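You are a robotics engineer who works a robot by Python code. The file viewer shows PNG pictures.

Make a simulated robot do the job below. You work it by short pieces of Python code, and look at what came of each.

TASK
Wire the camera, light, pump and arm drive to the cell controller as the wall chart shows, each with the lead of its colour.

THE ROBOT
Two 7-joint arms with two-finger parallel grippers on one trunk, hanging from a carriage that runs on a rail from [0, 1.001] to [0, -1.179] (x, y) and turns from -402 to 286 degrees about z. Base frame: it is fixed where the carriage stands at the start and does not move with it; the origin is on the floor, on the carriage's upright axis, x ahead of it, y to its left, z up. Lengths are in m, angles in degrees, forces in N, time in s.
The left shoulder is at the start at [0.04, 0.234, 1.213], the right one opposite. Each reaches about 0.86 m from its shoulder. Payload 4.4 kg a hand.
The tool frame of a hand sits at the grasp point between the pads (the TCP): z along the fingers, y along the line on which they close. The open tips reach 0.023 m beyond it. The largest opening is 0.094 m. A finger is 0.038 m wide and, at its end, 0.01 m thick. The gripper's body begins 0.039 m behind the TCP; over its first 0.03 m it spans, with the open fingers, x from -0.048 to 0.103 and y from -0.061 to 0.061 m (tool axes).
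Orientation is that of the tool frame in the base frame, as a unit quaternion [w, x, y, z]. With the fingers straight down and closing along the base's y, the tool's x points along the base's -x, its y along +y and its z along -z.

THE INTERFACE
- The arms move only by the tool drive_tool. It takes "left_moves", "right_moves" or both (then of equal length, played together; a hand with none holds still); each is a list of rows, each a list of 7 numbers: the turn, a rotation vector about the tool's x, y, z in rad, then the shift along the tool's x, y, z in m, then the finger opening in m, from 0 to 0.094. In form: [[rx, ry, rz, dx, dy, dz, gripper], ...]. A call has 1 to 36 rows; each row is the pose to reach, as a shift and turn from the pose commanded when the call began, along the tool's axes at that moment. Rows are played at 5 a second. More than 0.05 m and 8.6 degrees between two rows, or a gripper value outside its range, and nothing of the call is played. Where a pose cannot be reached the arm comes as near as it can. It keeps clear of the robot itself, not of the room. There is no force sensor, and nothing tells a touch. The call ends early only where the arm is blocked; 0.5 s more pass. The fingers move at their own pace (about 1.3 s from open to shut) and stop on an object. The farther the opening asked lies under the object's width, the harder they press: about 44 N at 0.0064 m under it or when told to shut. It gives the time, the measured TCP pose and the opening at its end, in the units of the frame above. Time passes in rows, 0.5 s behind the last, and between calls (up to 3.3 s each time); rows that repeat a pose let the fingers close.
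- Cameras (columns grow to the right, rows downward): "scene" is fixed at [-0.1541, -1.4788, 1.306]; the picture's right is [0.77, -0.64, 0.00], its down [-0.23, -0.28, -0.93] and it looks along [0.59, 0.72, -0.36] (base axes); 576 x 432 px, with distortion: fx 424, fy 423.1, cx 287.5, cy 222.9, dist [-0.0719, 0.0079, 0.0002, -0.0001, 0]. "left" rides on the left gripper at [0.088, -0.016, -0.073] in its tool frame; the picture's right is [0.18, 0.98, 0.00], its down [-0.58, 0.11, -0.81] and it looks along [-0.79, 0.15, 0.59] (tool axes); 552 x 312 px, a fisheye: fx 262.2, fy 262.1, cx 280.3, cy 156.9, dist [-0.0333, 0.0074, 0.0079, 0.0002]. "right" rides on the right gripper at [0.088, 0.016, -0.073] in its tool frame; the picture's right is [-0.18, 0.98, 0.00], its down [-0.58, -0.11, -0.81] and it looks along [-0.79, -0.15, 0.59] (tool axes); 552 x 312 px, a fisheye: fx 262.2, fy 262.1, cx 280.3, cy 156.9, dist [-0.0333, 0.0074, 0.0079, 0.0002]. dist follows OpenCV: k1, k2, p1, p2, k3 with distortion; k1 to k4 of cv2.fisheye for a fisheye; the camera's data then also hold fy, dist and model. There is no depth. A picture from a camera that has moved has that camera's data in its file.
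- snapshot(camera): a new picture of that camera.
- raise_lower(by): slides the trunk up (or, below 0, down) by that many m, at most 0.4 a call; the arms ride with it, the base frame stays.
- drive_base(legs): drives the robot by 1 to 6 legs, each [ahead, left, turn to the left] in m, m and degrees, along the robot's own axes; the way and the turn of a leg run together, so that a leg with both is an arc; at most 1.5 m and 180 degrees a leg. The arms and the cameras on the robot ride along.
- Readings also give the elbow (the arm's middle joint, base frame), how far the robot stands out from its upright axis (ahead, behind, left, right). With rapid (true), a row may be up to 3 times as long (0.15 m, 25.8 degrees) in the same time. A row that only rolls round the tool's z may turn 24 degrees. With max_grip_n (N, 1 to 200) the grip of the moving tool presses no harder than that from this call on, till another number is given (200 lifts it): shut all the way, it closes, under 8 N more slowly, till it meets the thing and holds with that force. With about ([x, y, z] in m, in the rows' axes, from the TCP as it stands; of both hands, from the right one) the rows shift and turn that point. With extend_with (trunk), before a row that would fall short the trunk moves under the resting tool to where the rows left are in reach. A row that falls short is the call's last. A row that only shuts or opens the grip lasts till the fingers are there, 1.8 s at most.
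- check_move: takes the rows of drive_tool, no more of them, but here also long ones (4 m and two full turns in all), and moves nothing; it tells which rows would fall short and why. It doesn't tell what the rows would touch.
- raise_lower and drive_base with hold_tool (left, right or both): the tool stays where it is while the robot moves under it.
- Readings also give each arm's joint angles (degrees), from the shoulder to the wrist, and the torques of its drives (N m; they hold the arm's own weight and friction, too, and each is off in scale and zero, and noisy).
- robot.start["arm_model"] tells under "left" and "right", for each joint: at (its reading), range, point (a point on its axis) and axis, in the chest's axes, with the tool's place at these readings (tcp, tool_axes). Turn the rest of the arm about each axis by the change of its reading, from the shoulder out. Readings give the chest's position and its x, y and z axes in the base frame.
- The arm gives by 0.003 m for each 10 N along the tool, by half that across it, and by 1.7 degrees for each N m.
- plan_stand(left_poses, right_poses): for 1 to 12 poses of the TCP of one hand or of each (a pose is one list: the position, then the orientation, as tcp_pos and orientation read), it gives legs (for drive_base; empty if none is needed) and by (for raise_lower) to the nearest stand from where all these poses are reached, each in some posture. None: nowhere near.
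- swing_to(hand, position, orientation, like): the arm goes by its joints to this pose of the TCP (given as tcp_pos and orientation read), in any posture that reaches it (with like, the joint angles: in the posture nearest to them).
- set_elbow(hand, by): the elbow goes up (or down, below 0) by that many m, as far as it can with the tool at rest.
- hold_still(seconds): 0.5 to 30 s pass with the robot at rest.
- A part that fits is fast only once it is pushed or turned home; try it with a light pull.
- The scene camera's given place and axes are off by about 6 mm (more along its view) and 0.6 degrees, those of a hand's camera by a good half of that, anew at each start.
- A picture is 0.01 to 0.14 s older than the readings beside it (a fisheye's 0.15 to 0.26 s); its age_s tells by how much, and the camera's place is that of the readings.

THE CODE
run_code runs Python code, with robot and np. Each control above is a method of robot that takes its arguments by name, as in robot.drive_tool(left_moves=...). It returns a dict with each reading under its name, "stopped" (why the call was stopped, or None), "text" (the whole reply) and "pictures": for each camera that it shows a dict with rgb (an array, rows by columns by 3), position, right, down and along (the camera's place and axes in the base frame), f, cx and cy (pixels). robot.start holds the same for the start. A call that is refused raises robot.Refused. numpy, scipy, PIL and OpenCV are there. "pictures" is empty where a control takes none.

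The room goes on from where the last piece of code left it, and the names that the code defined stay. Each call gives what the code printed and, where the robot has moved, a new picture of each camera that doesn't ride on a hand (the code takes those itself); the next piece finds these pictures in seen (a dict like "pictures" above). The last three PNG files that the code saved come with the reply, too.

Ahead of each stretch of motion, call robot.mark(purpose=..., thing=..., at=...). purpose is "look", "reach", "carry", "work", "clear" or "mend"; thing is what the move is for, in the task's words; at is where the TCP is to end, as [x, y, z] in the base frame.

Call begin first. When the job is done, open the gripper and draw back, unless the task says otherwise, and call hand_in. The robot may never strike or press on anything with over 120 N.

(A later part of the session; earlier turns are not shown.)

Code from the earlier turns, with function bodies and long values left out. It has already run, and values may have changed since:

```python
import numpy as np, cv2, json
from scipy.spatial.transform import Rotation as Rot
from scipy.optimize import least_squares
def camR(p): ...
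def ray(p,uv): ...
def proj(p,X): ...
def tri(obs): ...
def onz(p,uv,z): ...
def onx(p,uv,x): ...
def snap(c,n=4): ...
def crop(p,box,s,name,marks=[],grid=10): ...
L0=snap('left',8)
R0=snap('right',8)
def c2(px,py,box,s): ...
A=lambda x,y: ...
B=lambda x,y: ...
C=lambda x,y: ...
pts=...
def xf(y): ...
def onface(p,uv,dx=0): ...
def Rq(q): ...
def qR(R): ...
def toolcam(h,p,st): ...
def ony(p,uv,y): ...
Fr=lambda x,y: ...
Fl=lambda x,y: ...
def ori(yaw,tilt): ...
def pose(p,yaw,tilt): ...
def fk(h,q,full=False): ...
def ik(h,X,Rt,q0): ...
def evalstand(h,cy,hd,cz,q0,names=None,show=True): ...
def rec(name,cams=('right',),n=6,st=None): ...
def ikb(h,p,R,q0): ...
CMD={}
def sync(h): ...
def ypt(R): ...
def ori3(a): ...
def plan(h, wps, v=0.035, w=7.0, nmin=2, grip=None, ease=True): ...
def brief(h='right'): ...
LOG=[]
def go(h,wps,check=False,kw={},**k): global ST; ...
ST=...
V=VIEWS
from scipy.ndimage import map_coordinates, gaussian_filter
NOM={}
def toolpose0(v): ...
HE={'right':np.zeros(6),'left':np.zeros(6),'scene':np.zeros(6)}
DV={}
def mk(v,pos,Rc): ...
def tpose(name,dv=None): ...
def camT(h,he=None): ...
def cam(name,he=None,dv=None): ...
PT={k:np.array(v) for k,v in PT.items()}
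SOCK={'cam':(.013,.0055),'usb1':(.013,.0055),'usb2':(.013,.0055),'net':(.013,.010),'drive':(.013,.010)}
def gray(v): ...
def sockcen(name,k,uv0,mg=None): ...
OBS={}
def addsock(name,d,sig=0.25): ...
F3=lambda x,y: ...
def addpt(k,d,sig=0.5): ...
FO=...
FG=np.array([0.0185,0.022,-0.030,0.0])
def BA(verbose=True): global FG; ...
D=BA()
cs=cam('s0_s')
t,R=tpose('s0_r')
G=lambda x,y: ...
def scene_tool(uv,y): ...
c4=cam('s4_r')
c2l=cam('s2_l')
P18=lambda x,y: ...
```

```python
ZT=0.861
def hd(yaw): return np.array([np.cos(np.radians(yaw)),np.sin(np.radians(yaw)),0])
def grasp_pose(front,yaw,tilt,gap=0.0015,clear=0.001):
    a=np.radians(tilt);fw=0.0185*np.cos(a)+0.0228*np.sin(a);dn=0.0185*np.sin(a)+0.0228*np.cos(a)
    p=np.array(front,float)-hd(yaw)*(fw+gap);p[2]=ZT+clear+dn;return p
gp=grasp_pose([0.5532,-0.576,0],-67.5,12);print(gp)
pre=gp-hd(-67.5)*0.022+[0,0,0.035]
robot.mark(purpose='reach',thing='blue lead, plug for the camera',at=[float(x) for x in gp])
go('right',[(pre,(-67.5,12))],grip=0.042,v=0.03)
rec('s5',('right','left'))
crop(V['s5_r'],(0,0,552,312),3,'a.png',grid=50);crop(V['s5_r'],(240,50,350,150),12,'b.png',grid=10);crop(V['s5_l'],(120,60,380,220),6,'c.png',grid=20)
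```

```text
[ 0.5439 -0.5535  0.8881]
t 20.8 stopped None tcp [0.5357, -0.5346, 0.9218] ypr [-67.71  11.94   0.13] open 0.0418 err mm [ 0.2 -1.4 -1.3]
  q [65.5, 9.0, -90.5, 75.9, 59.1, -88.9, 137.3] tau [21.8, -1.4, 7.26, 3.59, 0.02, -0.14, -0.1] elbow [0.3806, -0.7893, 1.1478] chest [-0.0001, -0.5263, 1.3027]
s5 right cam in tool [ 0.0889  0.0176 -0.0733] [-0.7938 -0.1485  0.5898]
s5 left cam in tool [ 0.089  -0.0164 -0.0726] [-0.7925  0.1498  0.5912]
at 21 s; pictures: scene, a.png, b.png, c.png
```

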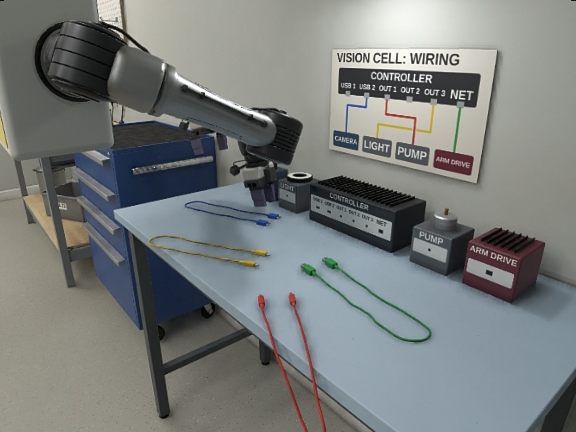

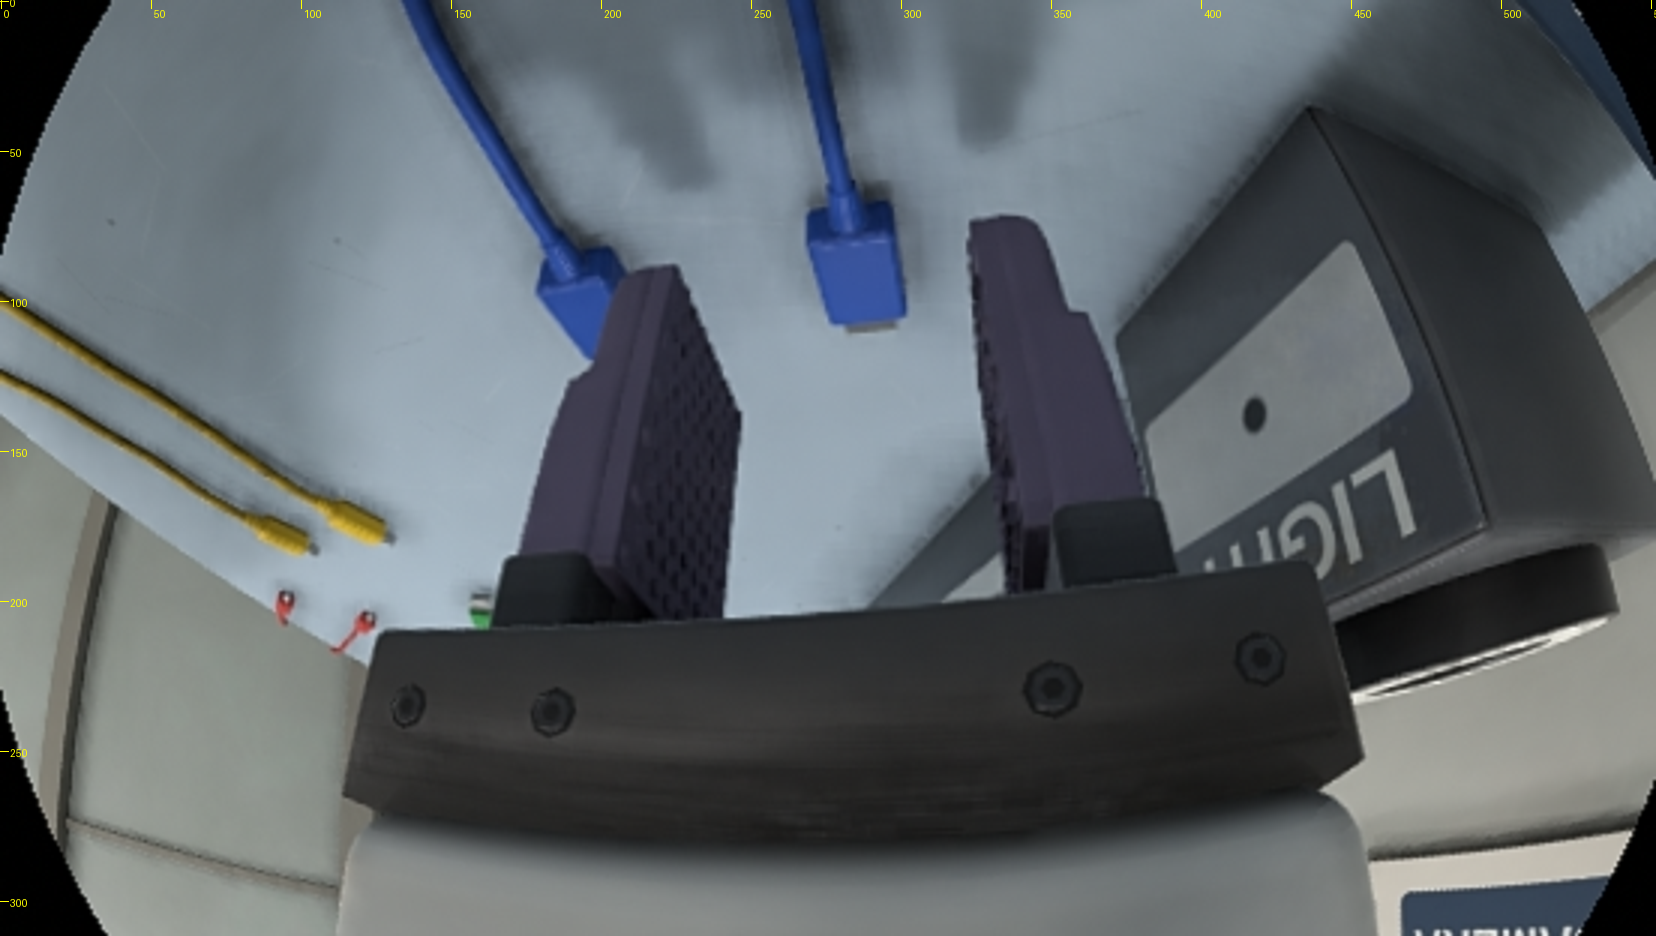

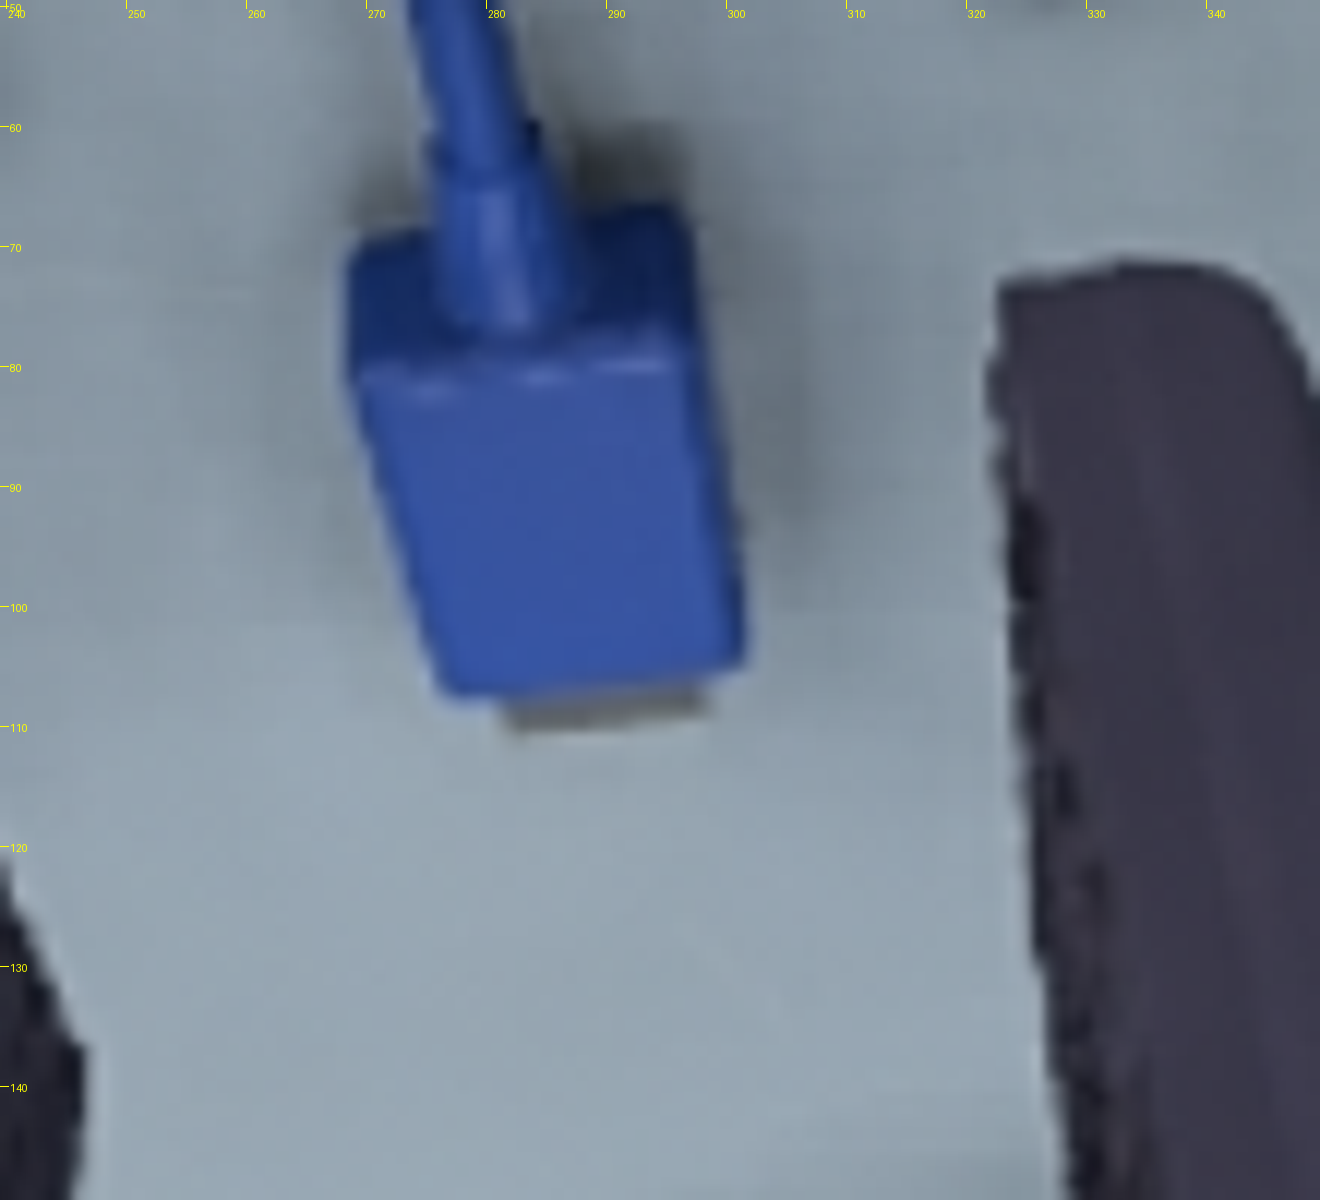

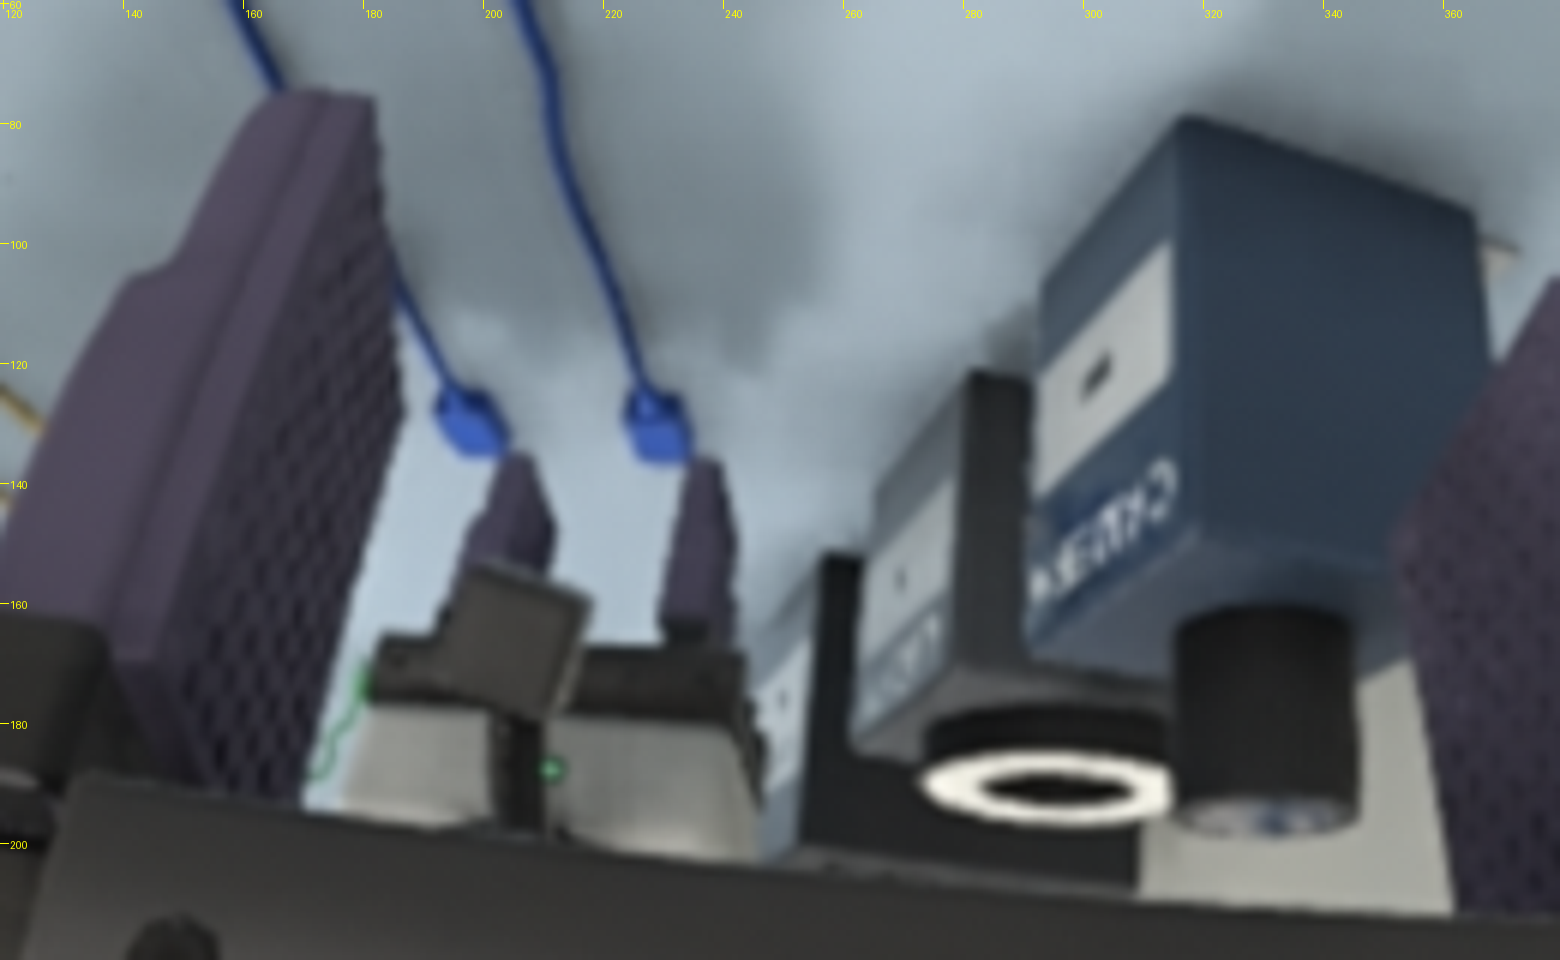

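```python
addsock('s5_r',{'light':F3(1254,414)})
addpt('lightBL',{'s5_r':F3(1310,103)},0.8);addpt('lightBR',{'s5_r':F3(1113,340)},0.8)
addpt('T_s2',{'s5_r':F3(111,222),'s4_r':F3(519,35)},0.4)
addpt('T_s3',{'s5_r':F3(337,241),'s4_r':F3(667,101)},0.4)
addpt('T_s4',{'s5_r':F3(839,527),'s4_r':c2(295,341,(250,110),10)},0.4)
P12=lambda x,y:c2(x,y,(240,50),12)
FO+=[('right',.0418,1,1,'tip',P12(998,283)),('right',.0418,-1,-1,'tip',P12(88,1045)),('right',.0418,-1,1,'tip',F3(677,264))]
addpt('b2fl',{'s5_r':P12(441,703),'s4_r':P18(1065,715)},0.5);addpt('b2fr',{'s5_r':P12(752,670),'s4_r':P18(1315,732)},0.5)
D=BA();print(D['s5_r'],D['s4_r'],D['f'])
def plugpts(kind,dm):
    L,W,H,Lt,Wt,Ht=dm
    P={}
    for s,n in ((-1,'r'),(1,'l')):
        P['bb'+n]=[-L,s*W/2,-H/2];P['bt'+n]=[-L,s*W/2,H/2];P['ft'+n]=[0,s*W/2,H/2];P['fb'+n]=[0,s*W/2,-H/2]
        P['tt'+n]=[Lt,s*Wt/2,Ht/2];P['tb'+n]=[Lt,s*Wt/2,-Ht/2];P['rt'+n]=[0,s*Wt/2,Ht/2]
    return {k:np.array(v) for k,v in P.items()}
def Rp_(a): return Rot.from_euler('ZYX',a,degrees=True)
# r = towards -y of the plug (left in the picture)
ob=[('s5_r','bbr',P12(346,240)),('s5_r','bbl',P12(686,201)),('s5_r','btr',P12(348,378)),('s5_r','btl',P12(708,345)),('s5_r','ftr',P12(441,703)),('s5_r','ftl',P12(752,670)),('s5_r','ttr',P12(506,738)),('s5_r','ttl',P12(712,716)),
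('s4_r','bbr',P18(1110,320)),('s4_r','bbl',P18(1358,342)),('s4_r','btr',P18(1105,385)),('s4_r','btl',P18(1367,405)),('s4_r','ftr',P18(1065,715)),('s4_r','ftl',P18(1315,735)),('s4_r','ttr',P18(1093,792)),('s4_r','ttl',P18(1255,810))]
def f(x):
    P=plugpts('usb',x[6:]);R=Rp_(x[3:6])
    return np.r_[np.concatenate([proj(cam(n),x[:3]+R.apply(P[k]))-uv for n,k,uv in ob])/0.4,x[4:6]/1.0,(x[11]-0.0045)/0.0003]
s=least_squares(f,np.r_[0.553,-0.576,0.865,-67.5,0,0,.029,.018,.008,.01,.012,.0045],x_scale=np.r_[[1e-3]*3,[1]*3,[1e-3]*6]);print(s.x,np.round(s.fun*.4,1))
print(np.sqrt(np.diag(np.linalg.inv(s.jac.T@s.jac))))
```

```text
cost 78.5 dof 131
right [-2.9 -0.6  3. ] [-0.03 -0.02 -0.39] +- [0.5 0.2 0.9] [0.08 0.08 0.07]
left [ 2.9 -0.   1.5] [ 0.35 -0.02 -0.28] +- [0.5 0.3 0.9] [0.08 0.09 0.09]
scene [ -7.6 -12.8  -0.1] [-0.35  0.1   0.19] +- [4.4 2.5 3.9] [0.13 0.24 0.17]
FG [ 0.018   0.0223 -0.0293  0.0008]
T_s1 [ 0.3496 -0.4982  0.8608] [0.8 1.  1.1]
T_s2 [ 0.3613 -0.5573  0.8601] [0.8 0.9 1.3]
T_s3 [ 0.4289 -0.5681  0.8607] [0.6 1.  1.3]
T_s4 [ 0.5809 -0.7347  0.8586] [0.9 2.3 1.6]
b1top [ 0.4929 -0.5846  0.8682] [0.9 1.3 1.5]
b2fl [ 0.5453 -0.5793  0.8701] [0.6 1.5 1.6]
b2fr [ 0.5613 -0.5717  0.8713] [0.8 1.5 1.6]
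b2top [ 0.5489 -0.5625  0.8689] [1.  1.2 1.6]
cam [ 0.6204 -0.4082  0.9084] [0.5 0.6 1. ]
camBR [ 0.6226 -0.4462  0.8625] [0.9 0.9 1.5]
ctrlBL [ 0.6226 -0.6389  0.8625] [1.  1.1 1.5]
drive [ 0.6185 -1.1778  0.9082] [3.  0.9 2.2]
light [ 0.62   -0.5378  0.9086] [0.5 0.6 0.9]
lightBL [ 0.622  -0.4939  0.8626] [0.9 0.8 1.3]
lightBR [ 0.622  -0.5812  0.8627] [0.9 1.  1.3]
net [ 0.6199 -0.9     0.908 ] [0.9 0.9 1.2]
out1 [ 0.6199 -0.7652  0.9082] [0.6 0.7 1.1]
out2 [ 0.6201 -0.8098  0.9078] [0.7 0.8 1.1]
out3 [ 0.6198 -0.8552  0.9081] [0.9 0.8 1.2]
pump [ 0.6195 -1.0376  0.9077] [1.2 0.9 1.3]
tcorner [ 0.2044 -0.1868  0.8568] [3.1 6.2 4.7]
usb1 [ 0.62   -0.6752  0.9084] [0.6 0.7 1. ]
usb2 [ 0.6199 -0.7201  0.9082] [0.6 0.7 1. ]
{'light': [-0.0, 0.0], 'lightBL': [0.1, 0.1], 'lightBR': [0.3, -0.1], 'T_s2': [-0.0, -0.0], 'T_s3': [-0.1, -0.1], 'T_s4': [-0.2, -0.1], 'b2fl': [-0.1, -0.1], 'b2fr': [-0.0, -0.0]} {'cam': [-0.0, -0.2], 'usb1': [0.0, -0.0], 'usb2': [0.1, -0.1], 'out1': [-0.0, -0.0], 'out2': [0.0, 0.2], 'light': [0.0, -0.0], 'ctrlBL': [-0.1, -0.0], 'lightBL': [-0.3, -0.5], 'lightBR': [-0.3, 0.2], 'camBR': [0.1, -0.3], 'b2top': [0.1, -0.1], 'b1top': [0.2, -0.4], 'T_s2': [0.0, 0.0], 'T_s3': [0.0, 0.1], 'T_s4': [0.2, 0.1], 'b2fl': [0.2, 0.2], 'b2fr': [0.0, 0.0]} [[0.0, -0.2], [-0.6, -0.8], [0.8, -0.6], [-0.2, -0.2], [0.6, 1.5], [0.0, 0.3], [0.2, -0.6], [-0.3, 0.3], [-0.1, 0.9], [0.0, -0.3], [1.1, -1.0], [-0.8, -0.3], [-0.4, -0.2], [-0.3, 1.3], [0.1, -0.2]]
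[  0.5535  -0.576    0.8654 -69.0373   0.1593   0.6632   0.0284   0.0176   0.0097   0.0083   0.0122   0.0045] [-0.1  0.   0.3 -0.2 -0.3  0.2 -0.4 -0.5 -0.1 -0.1 -0.1 -0.1  0.1  0.1  0.1  0.2  0.   0.1 -0.   0.2  0.8  0.3  0.3  0.6  0.3  0.2 -0.3  0.2 -0.1
 -0.1 -0.1 -0.4  0.1  0.3 -0. ]
[0.0002 0.0005 0.0004 0.2953 0.7593 0.585  0.0005 0.0002 0.0003 0.0005 0.0004 0.0003]
at 21 s; pictures: none, as the robot has not moved
```

```python
ZT=0.8605
USB=s.x[6:].copy(); b2pose=s.x[:6].copy()
def offs(name):
    t,R=tpose(name); return CMD['right'][0]-t, ypt(CMD['right'][1])-ypt(R)
o,oa=offs('s5_r');print(o,oa)
gp=grasp_pose(b2pose[:3],-69,12);print(gp)
def grip(h,g,n=1,**kw):
    global ST
    ST=robot.drive_tool(**{h+'_moves':[[0,0,0,0,0,0,g]]*n},**kw);CMD[h][2]=g;LOG.append((ST,list(CMD[h])))
    if ST['stopped']: print(ST['text'])
    brief(h)
a=np.array([-69,12,0])+oa*0.7
go('right',[(gp+o*0.8+[0,0,0.012]-hd(-69)*0.003,a),(gp+o*0.8,a)],grip=0.03,v=0.012)
rec('s6',('right','left'))
crop(V['s6_r'],(200,60,360,200),9,'a.png',grid=10,marks=[proj(cam('s6_r'),b2pose[:3]+Rp_(b2pose[3:]).apply(p)) for p in plugpts('usb',USB).values()])
crop(V['s6_l'],(170,90,290,170),12,'b.png',grid=10)
```

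```text
[-0.0005  0.0007  0.0013] [ 0.2209 -0.0187 -0.084 ]
[ 0.5448 -0.5533  0.8876]
t 22.3 stopped None tcp [0.5459, -0.5545, 0.8878] ypr [-68.96  12.     0.17] open 0.0299 err mm [ 1.5 -1.7 -0.9]
  q [63.0, 9.7, -90.9, 71.7, 57.3, -85.3, 135.0] tau [21.68, -1.33, 6.91, 3.58, 0.0, -0.16, -0.09] elbow [0.3765, -0.7929, 1.134] chest [-0.0001, -0.5264, 1.3027]
s6 right cam in tool [ 0.0882  0.0172 -0.0733] [-0.7922 -0.1492  0.5917]
s6 left cam in tool [ 0.089  -0.0164 -0.0726] [-0.7925  0.1498  0.5912]
at 22 s; pictures: scene, a.png, b.png
```

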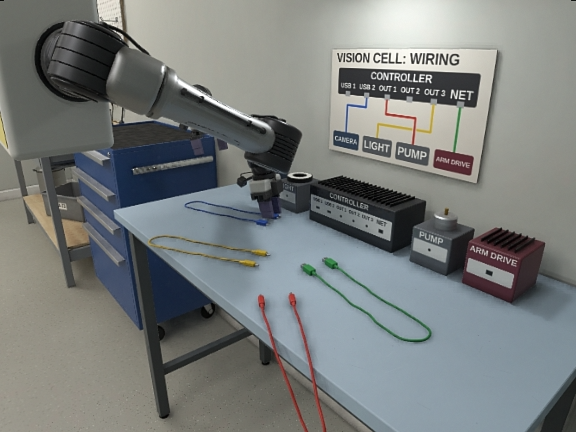

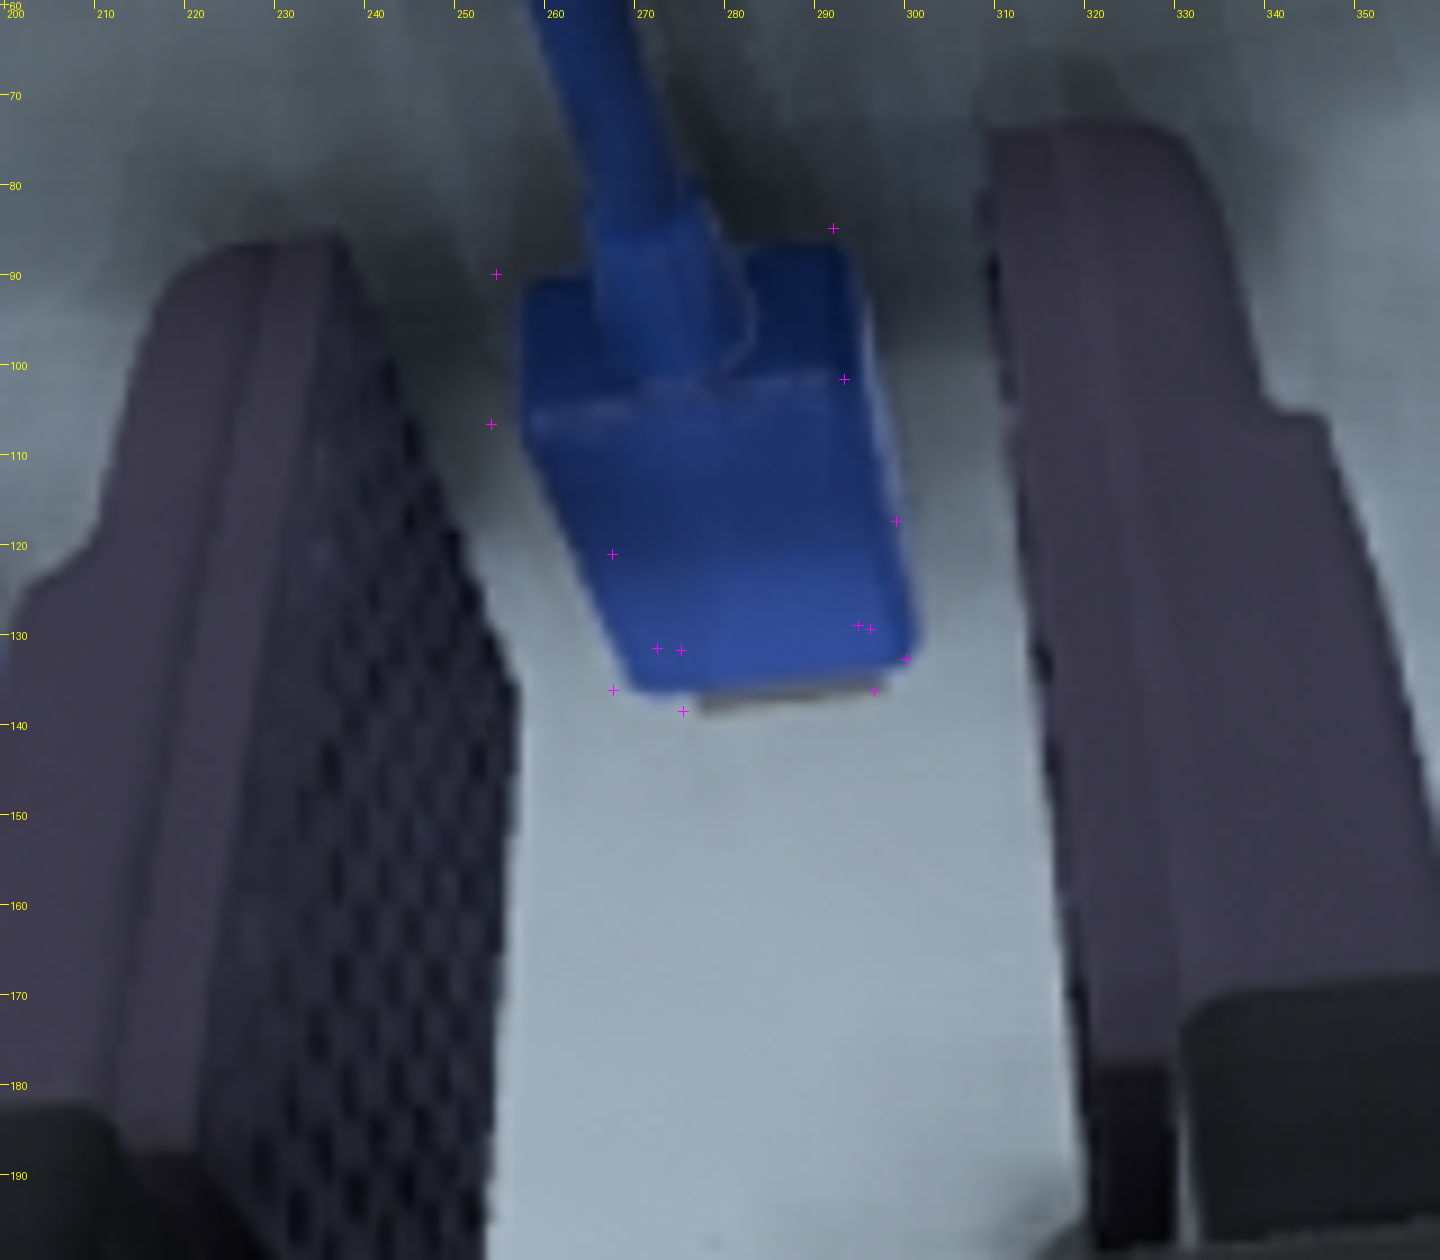

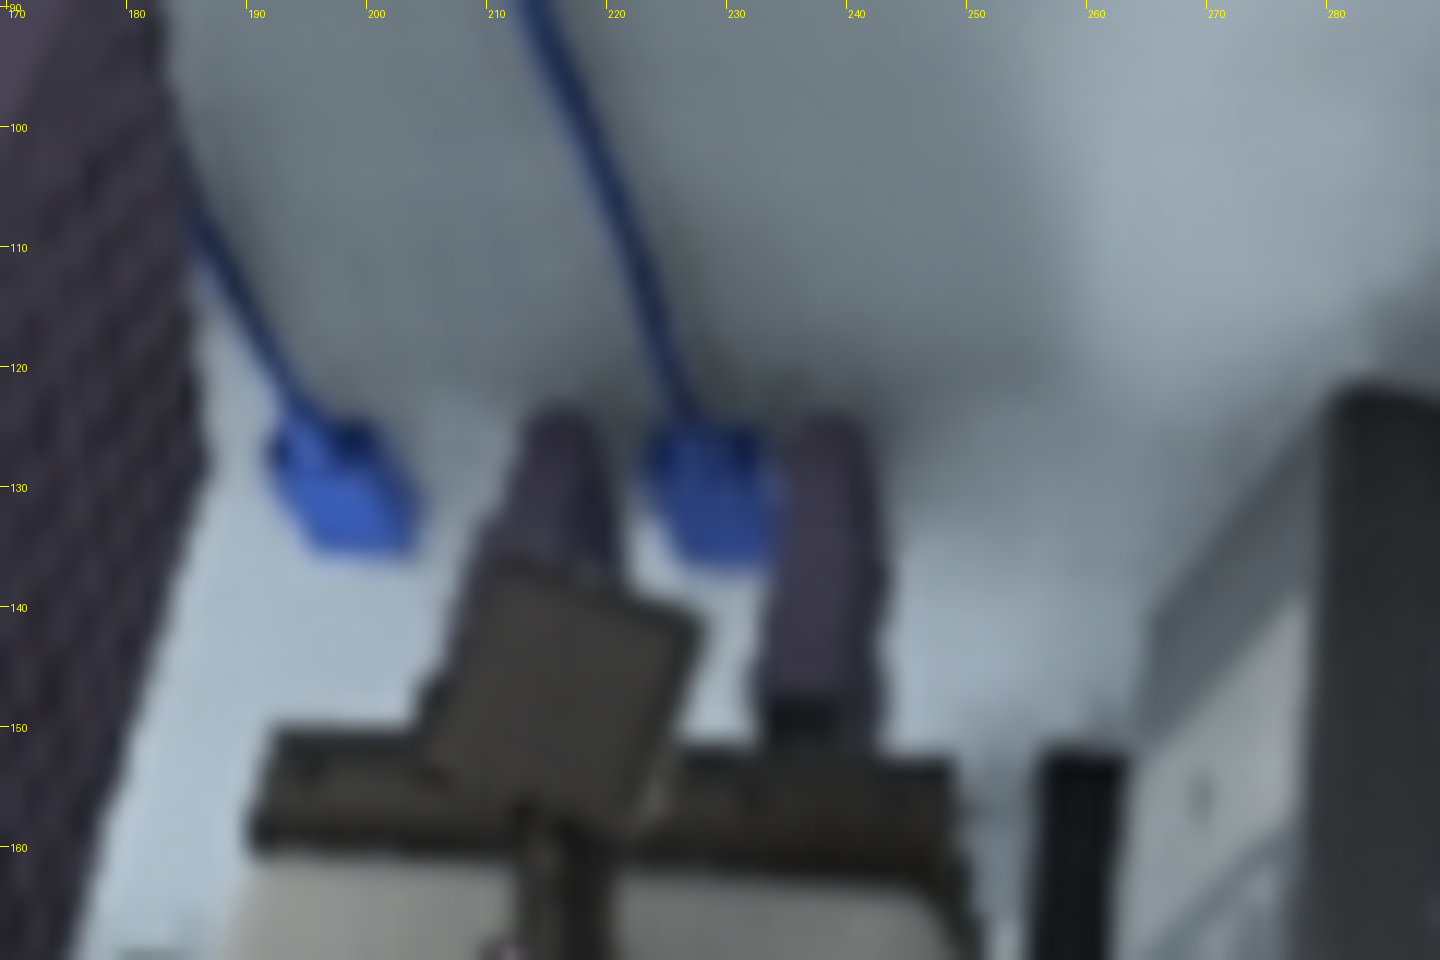

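```python
def shift_rows(h,dlist,glist):
    global ST
    p0,R,_=CMD[h]
    rows=[[0,0,0]+[float(x) for x in R.inv().apply(d)]+[float(g)] for d,g in zip(dlist,glist)]
    ST=robot.drive_tool(**{h+'_moves':rows});CMD[h]=[p0+np.array(dlist[-1]),R,glist[-1]];LOG.append((ST,list(CMD[h])))
    if ST['stopped']: print(ST['text'])
    brief(h)
d=-hd(-69)*0.001
shift_rows('right',[d,d],[0.03,0.0])
rec('s7',('right',))
crop(V['s7_r'],(220,60,340,160),12,'a.png',grid=10)
crop(V['s6_r'],(220,60,340,160),12,'b.png',grid=10)
```

```text
t 23.2 stopped None tcp [0.5446, -0.552, 0.8886] ypr [-68.87  12.01   0.16] open 0.0169 err mm [ 0.6 -0.2 -0.1]
  q [63.0, 9.5, -90.9, 71.6, 57.3, -85.3, 135.0] tau [21.27, -1.09, 6.83, 3.31, 0.03, -0.09, -0.12] elbow [0.3733, -0.7939, 1.132] chest [-0.0001, -0.5264, 1.3027]
s7 right cam in tool [ 0.087   0.0172 -0.0719] [-0.7934 -0.1484  0.5903]
at 23 s; pictures: scene, a.png, b.png
```

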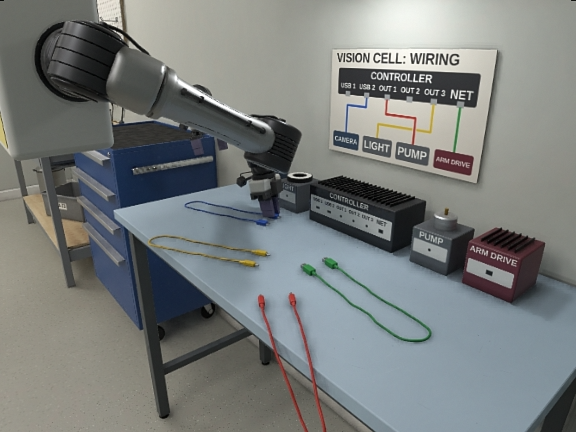

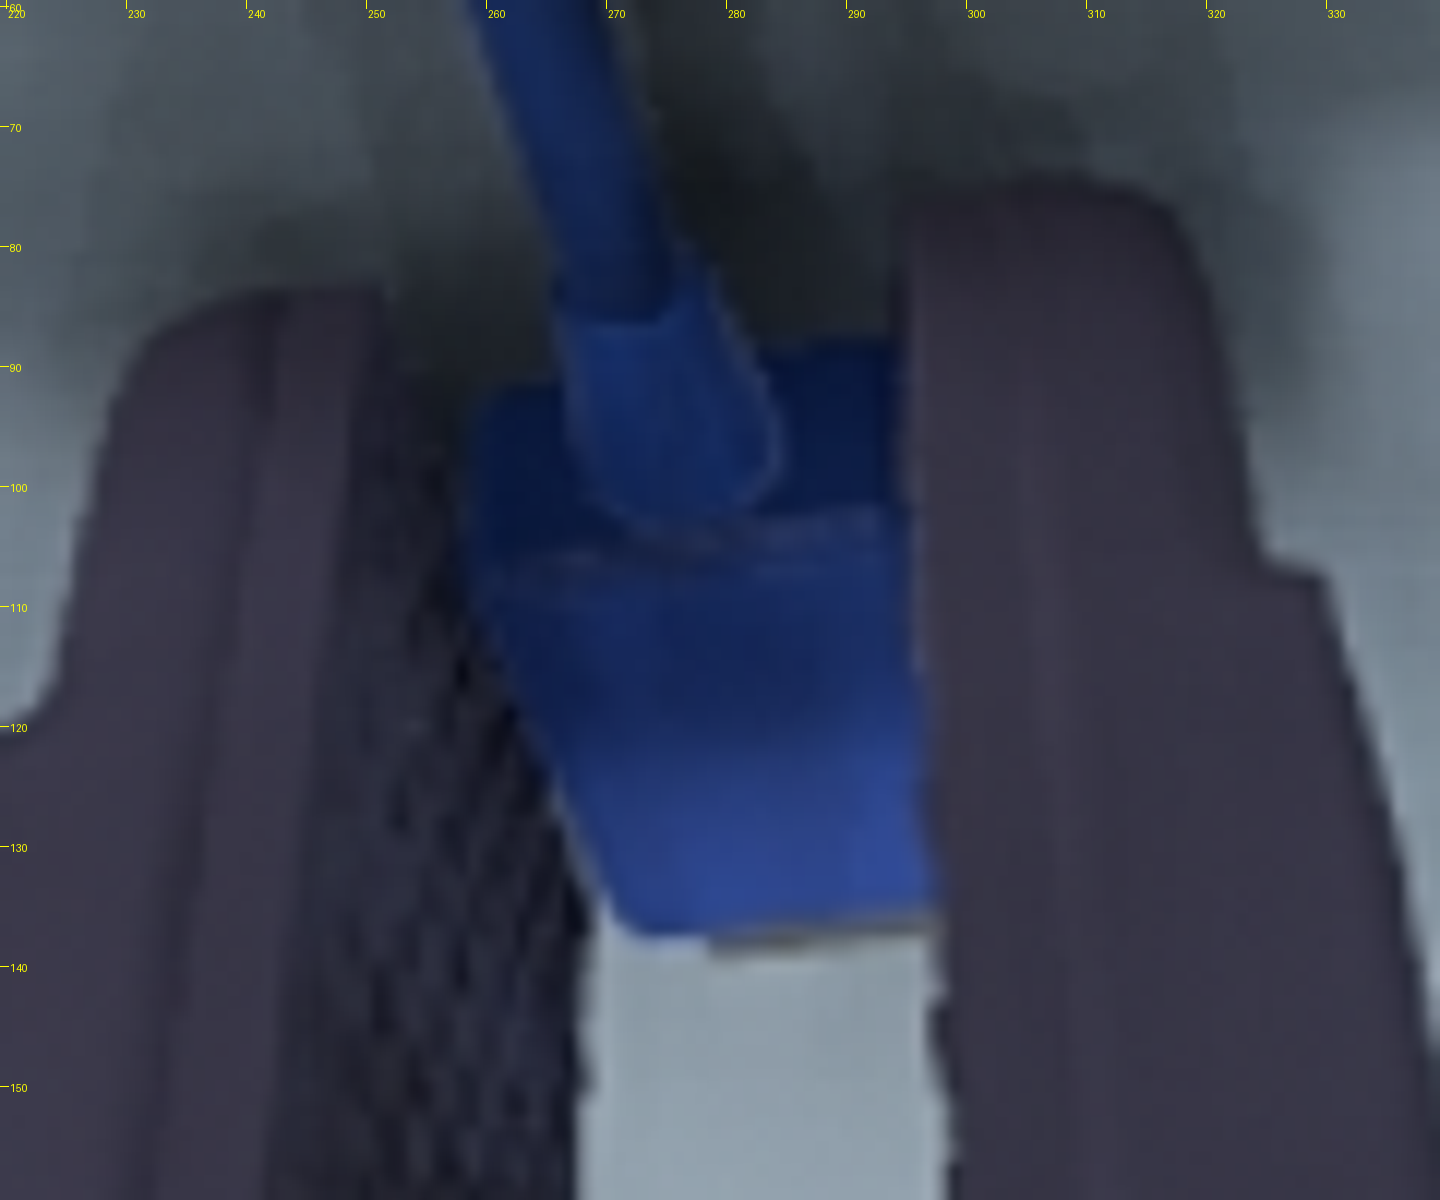

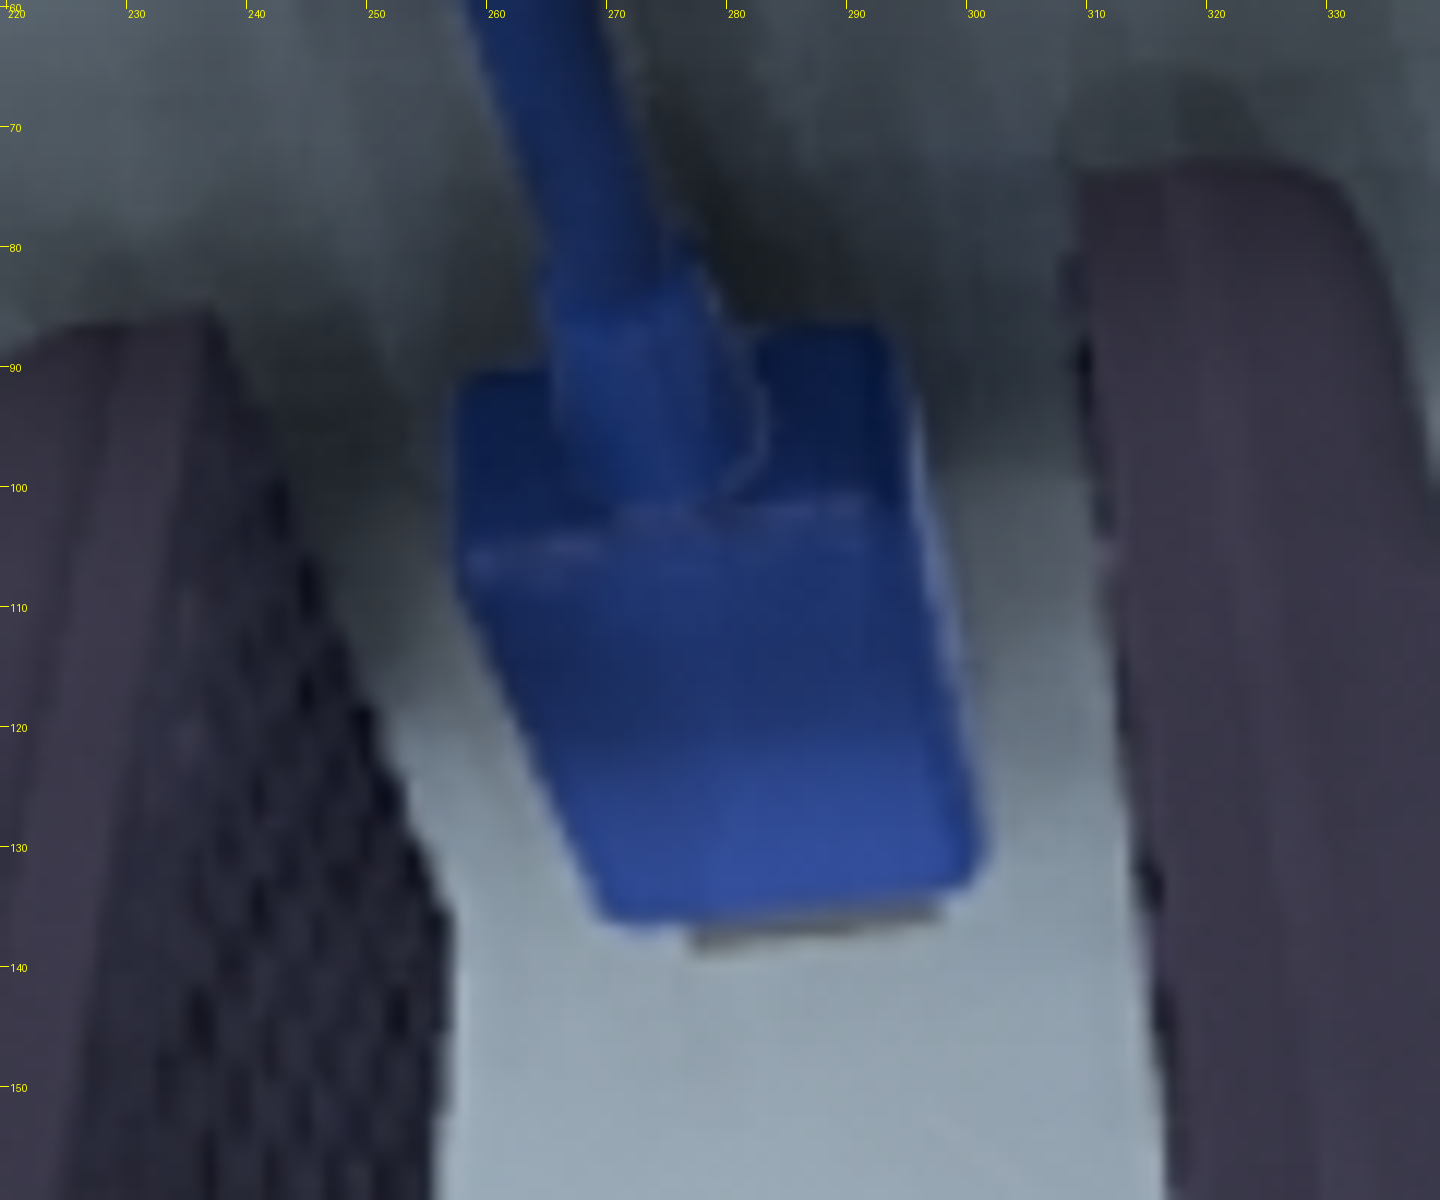

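```python
robot.mark(purpose='carry',thing='blue lead, plug into the camera',at=[0.596,-0.408,0.931])
w=[(CMD['right'][0]+[-0.004,0.012,0.028],(-64,12)),([0.535,-0.47,0.935],(-30,12)),([0.556,-0.408,0.932],(0,12))]
go('right',w,v=0.025,w=6)
rec('s8',('right','left'))
crop(V['s8_r'],(0,0,552,312),3,'a.png',grid=50);crop(V['s8_r'],(220,60,360,200),10,'b.png',grid=10);crop(V['s8_l'],(160,60,380,220),7,'c.png',grid=20)
```

```text
t 26.5 stopped None tcp [0.5552, -0.407, 0.9334] ypr [-0.12 11.82  0.01] open 0.0169 err mm [-0.8  1.   1.4]
  q [69.7, -5.9, -96.1, 61.0, 62.2, -73.2, 72.7] tau [21.3, -2.53, 6.65, 2.86, -0.09, 0.08, -0.06] elbow [0.3857, -0.6912, 1.1735] chest [-0.0001, -0.5263, 1.3027]
s8 right cam in tool [ 0.0856  0.0156 -0.0702] [-0.7946 -0.1472  0.589 ]
s8 left cam in tool [ 0.0894 -0.0163 -0.0731] [-0.7923  0.1497  0.5914]
at 27 s; pictures: scene, a.png, b.png, c.png
```

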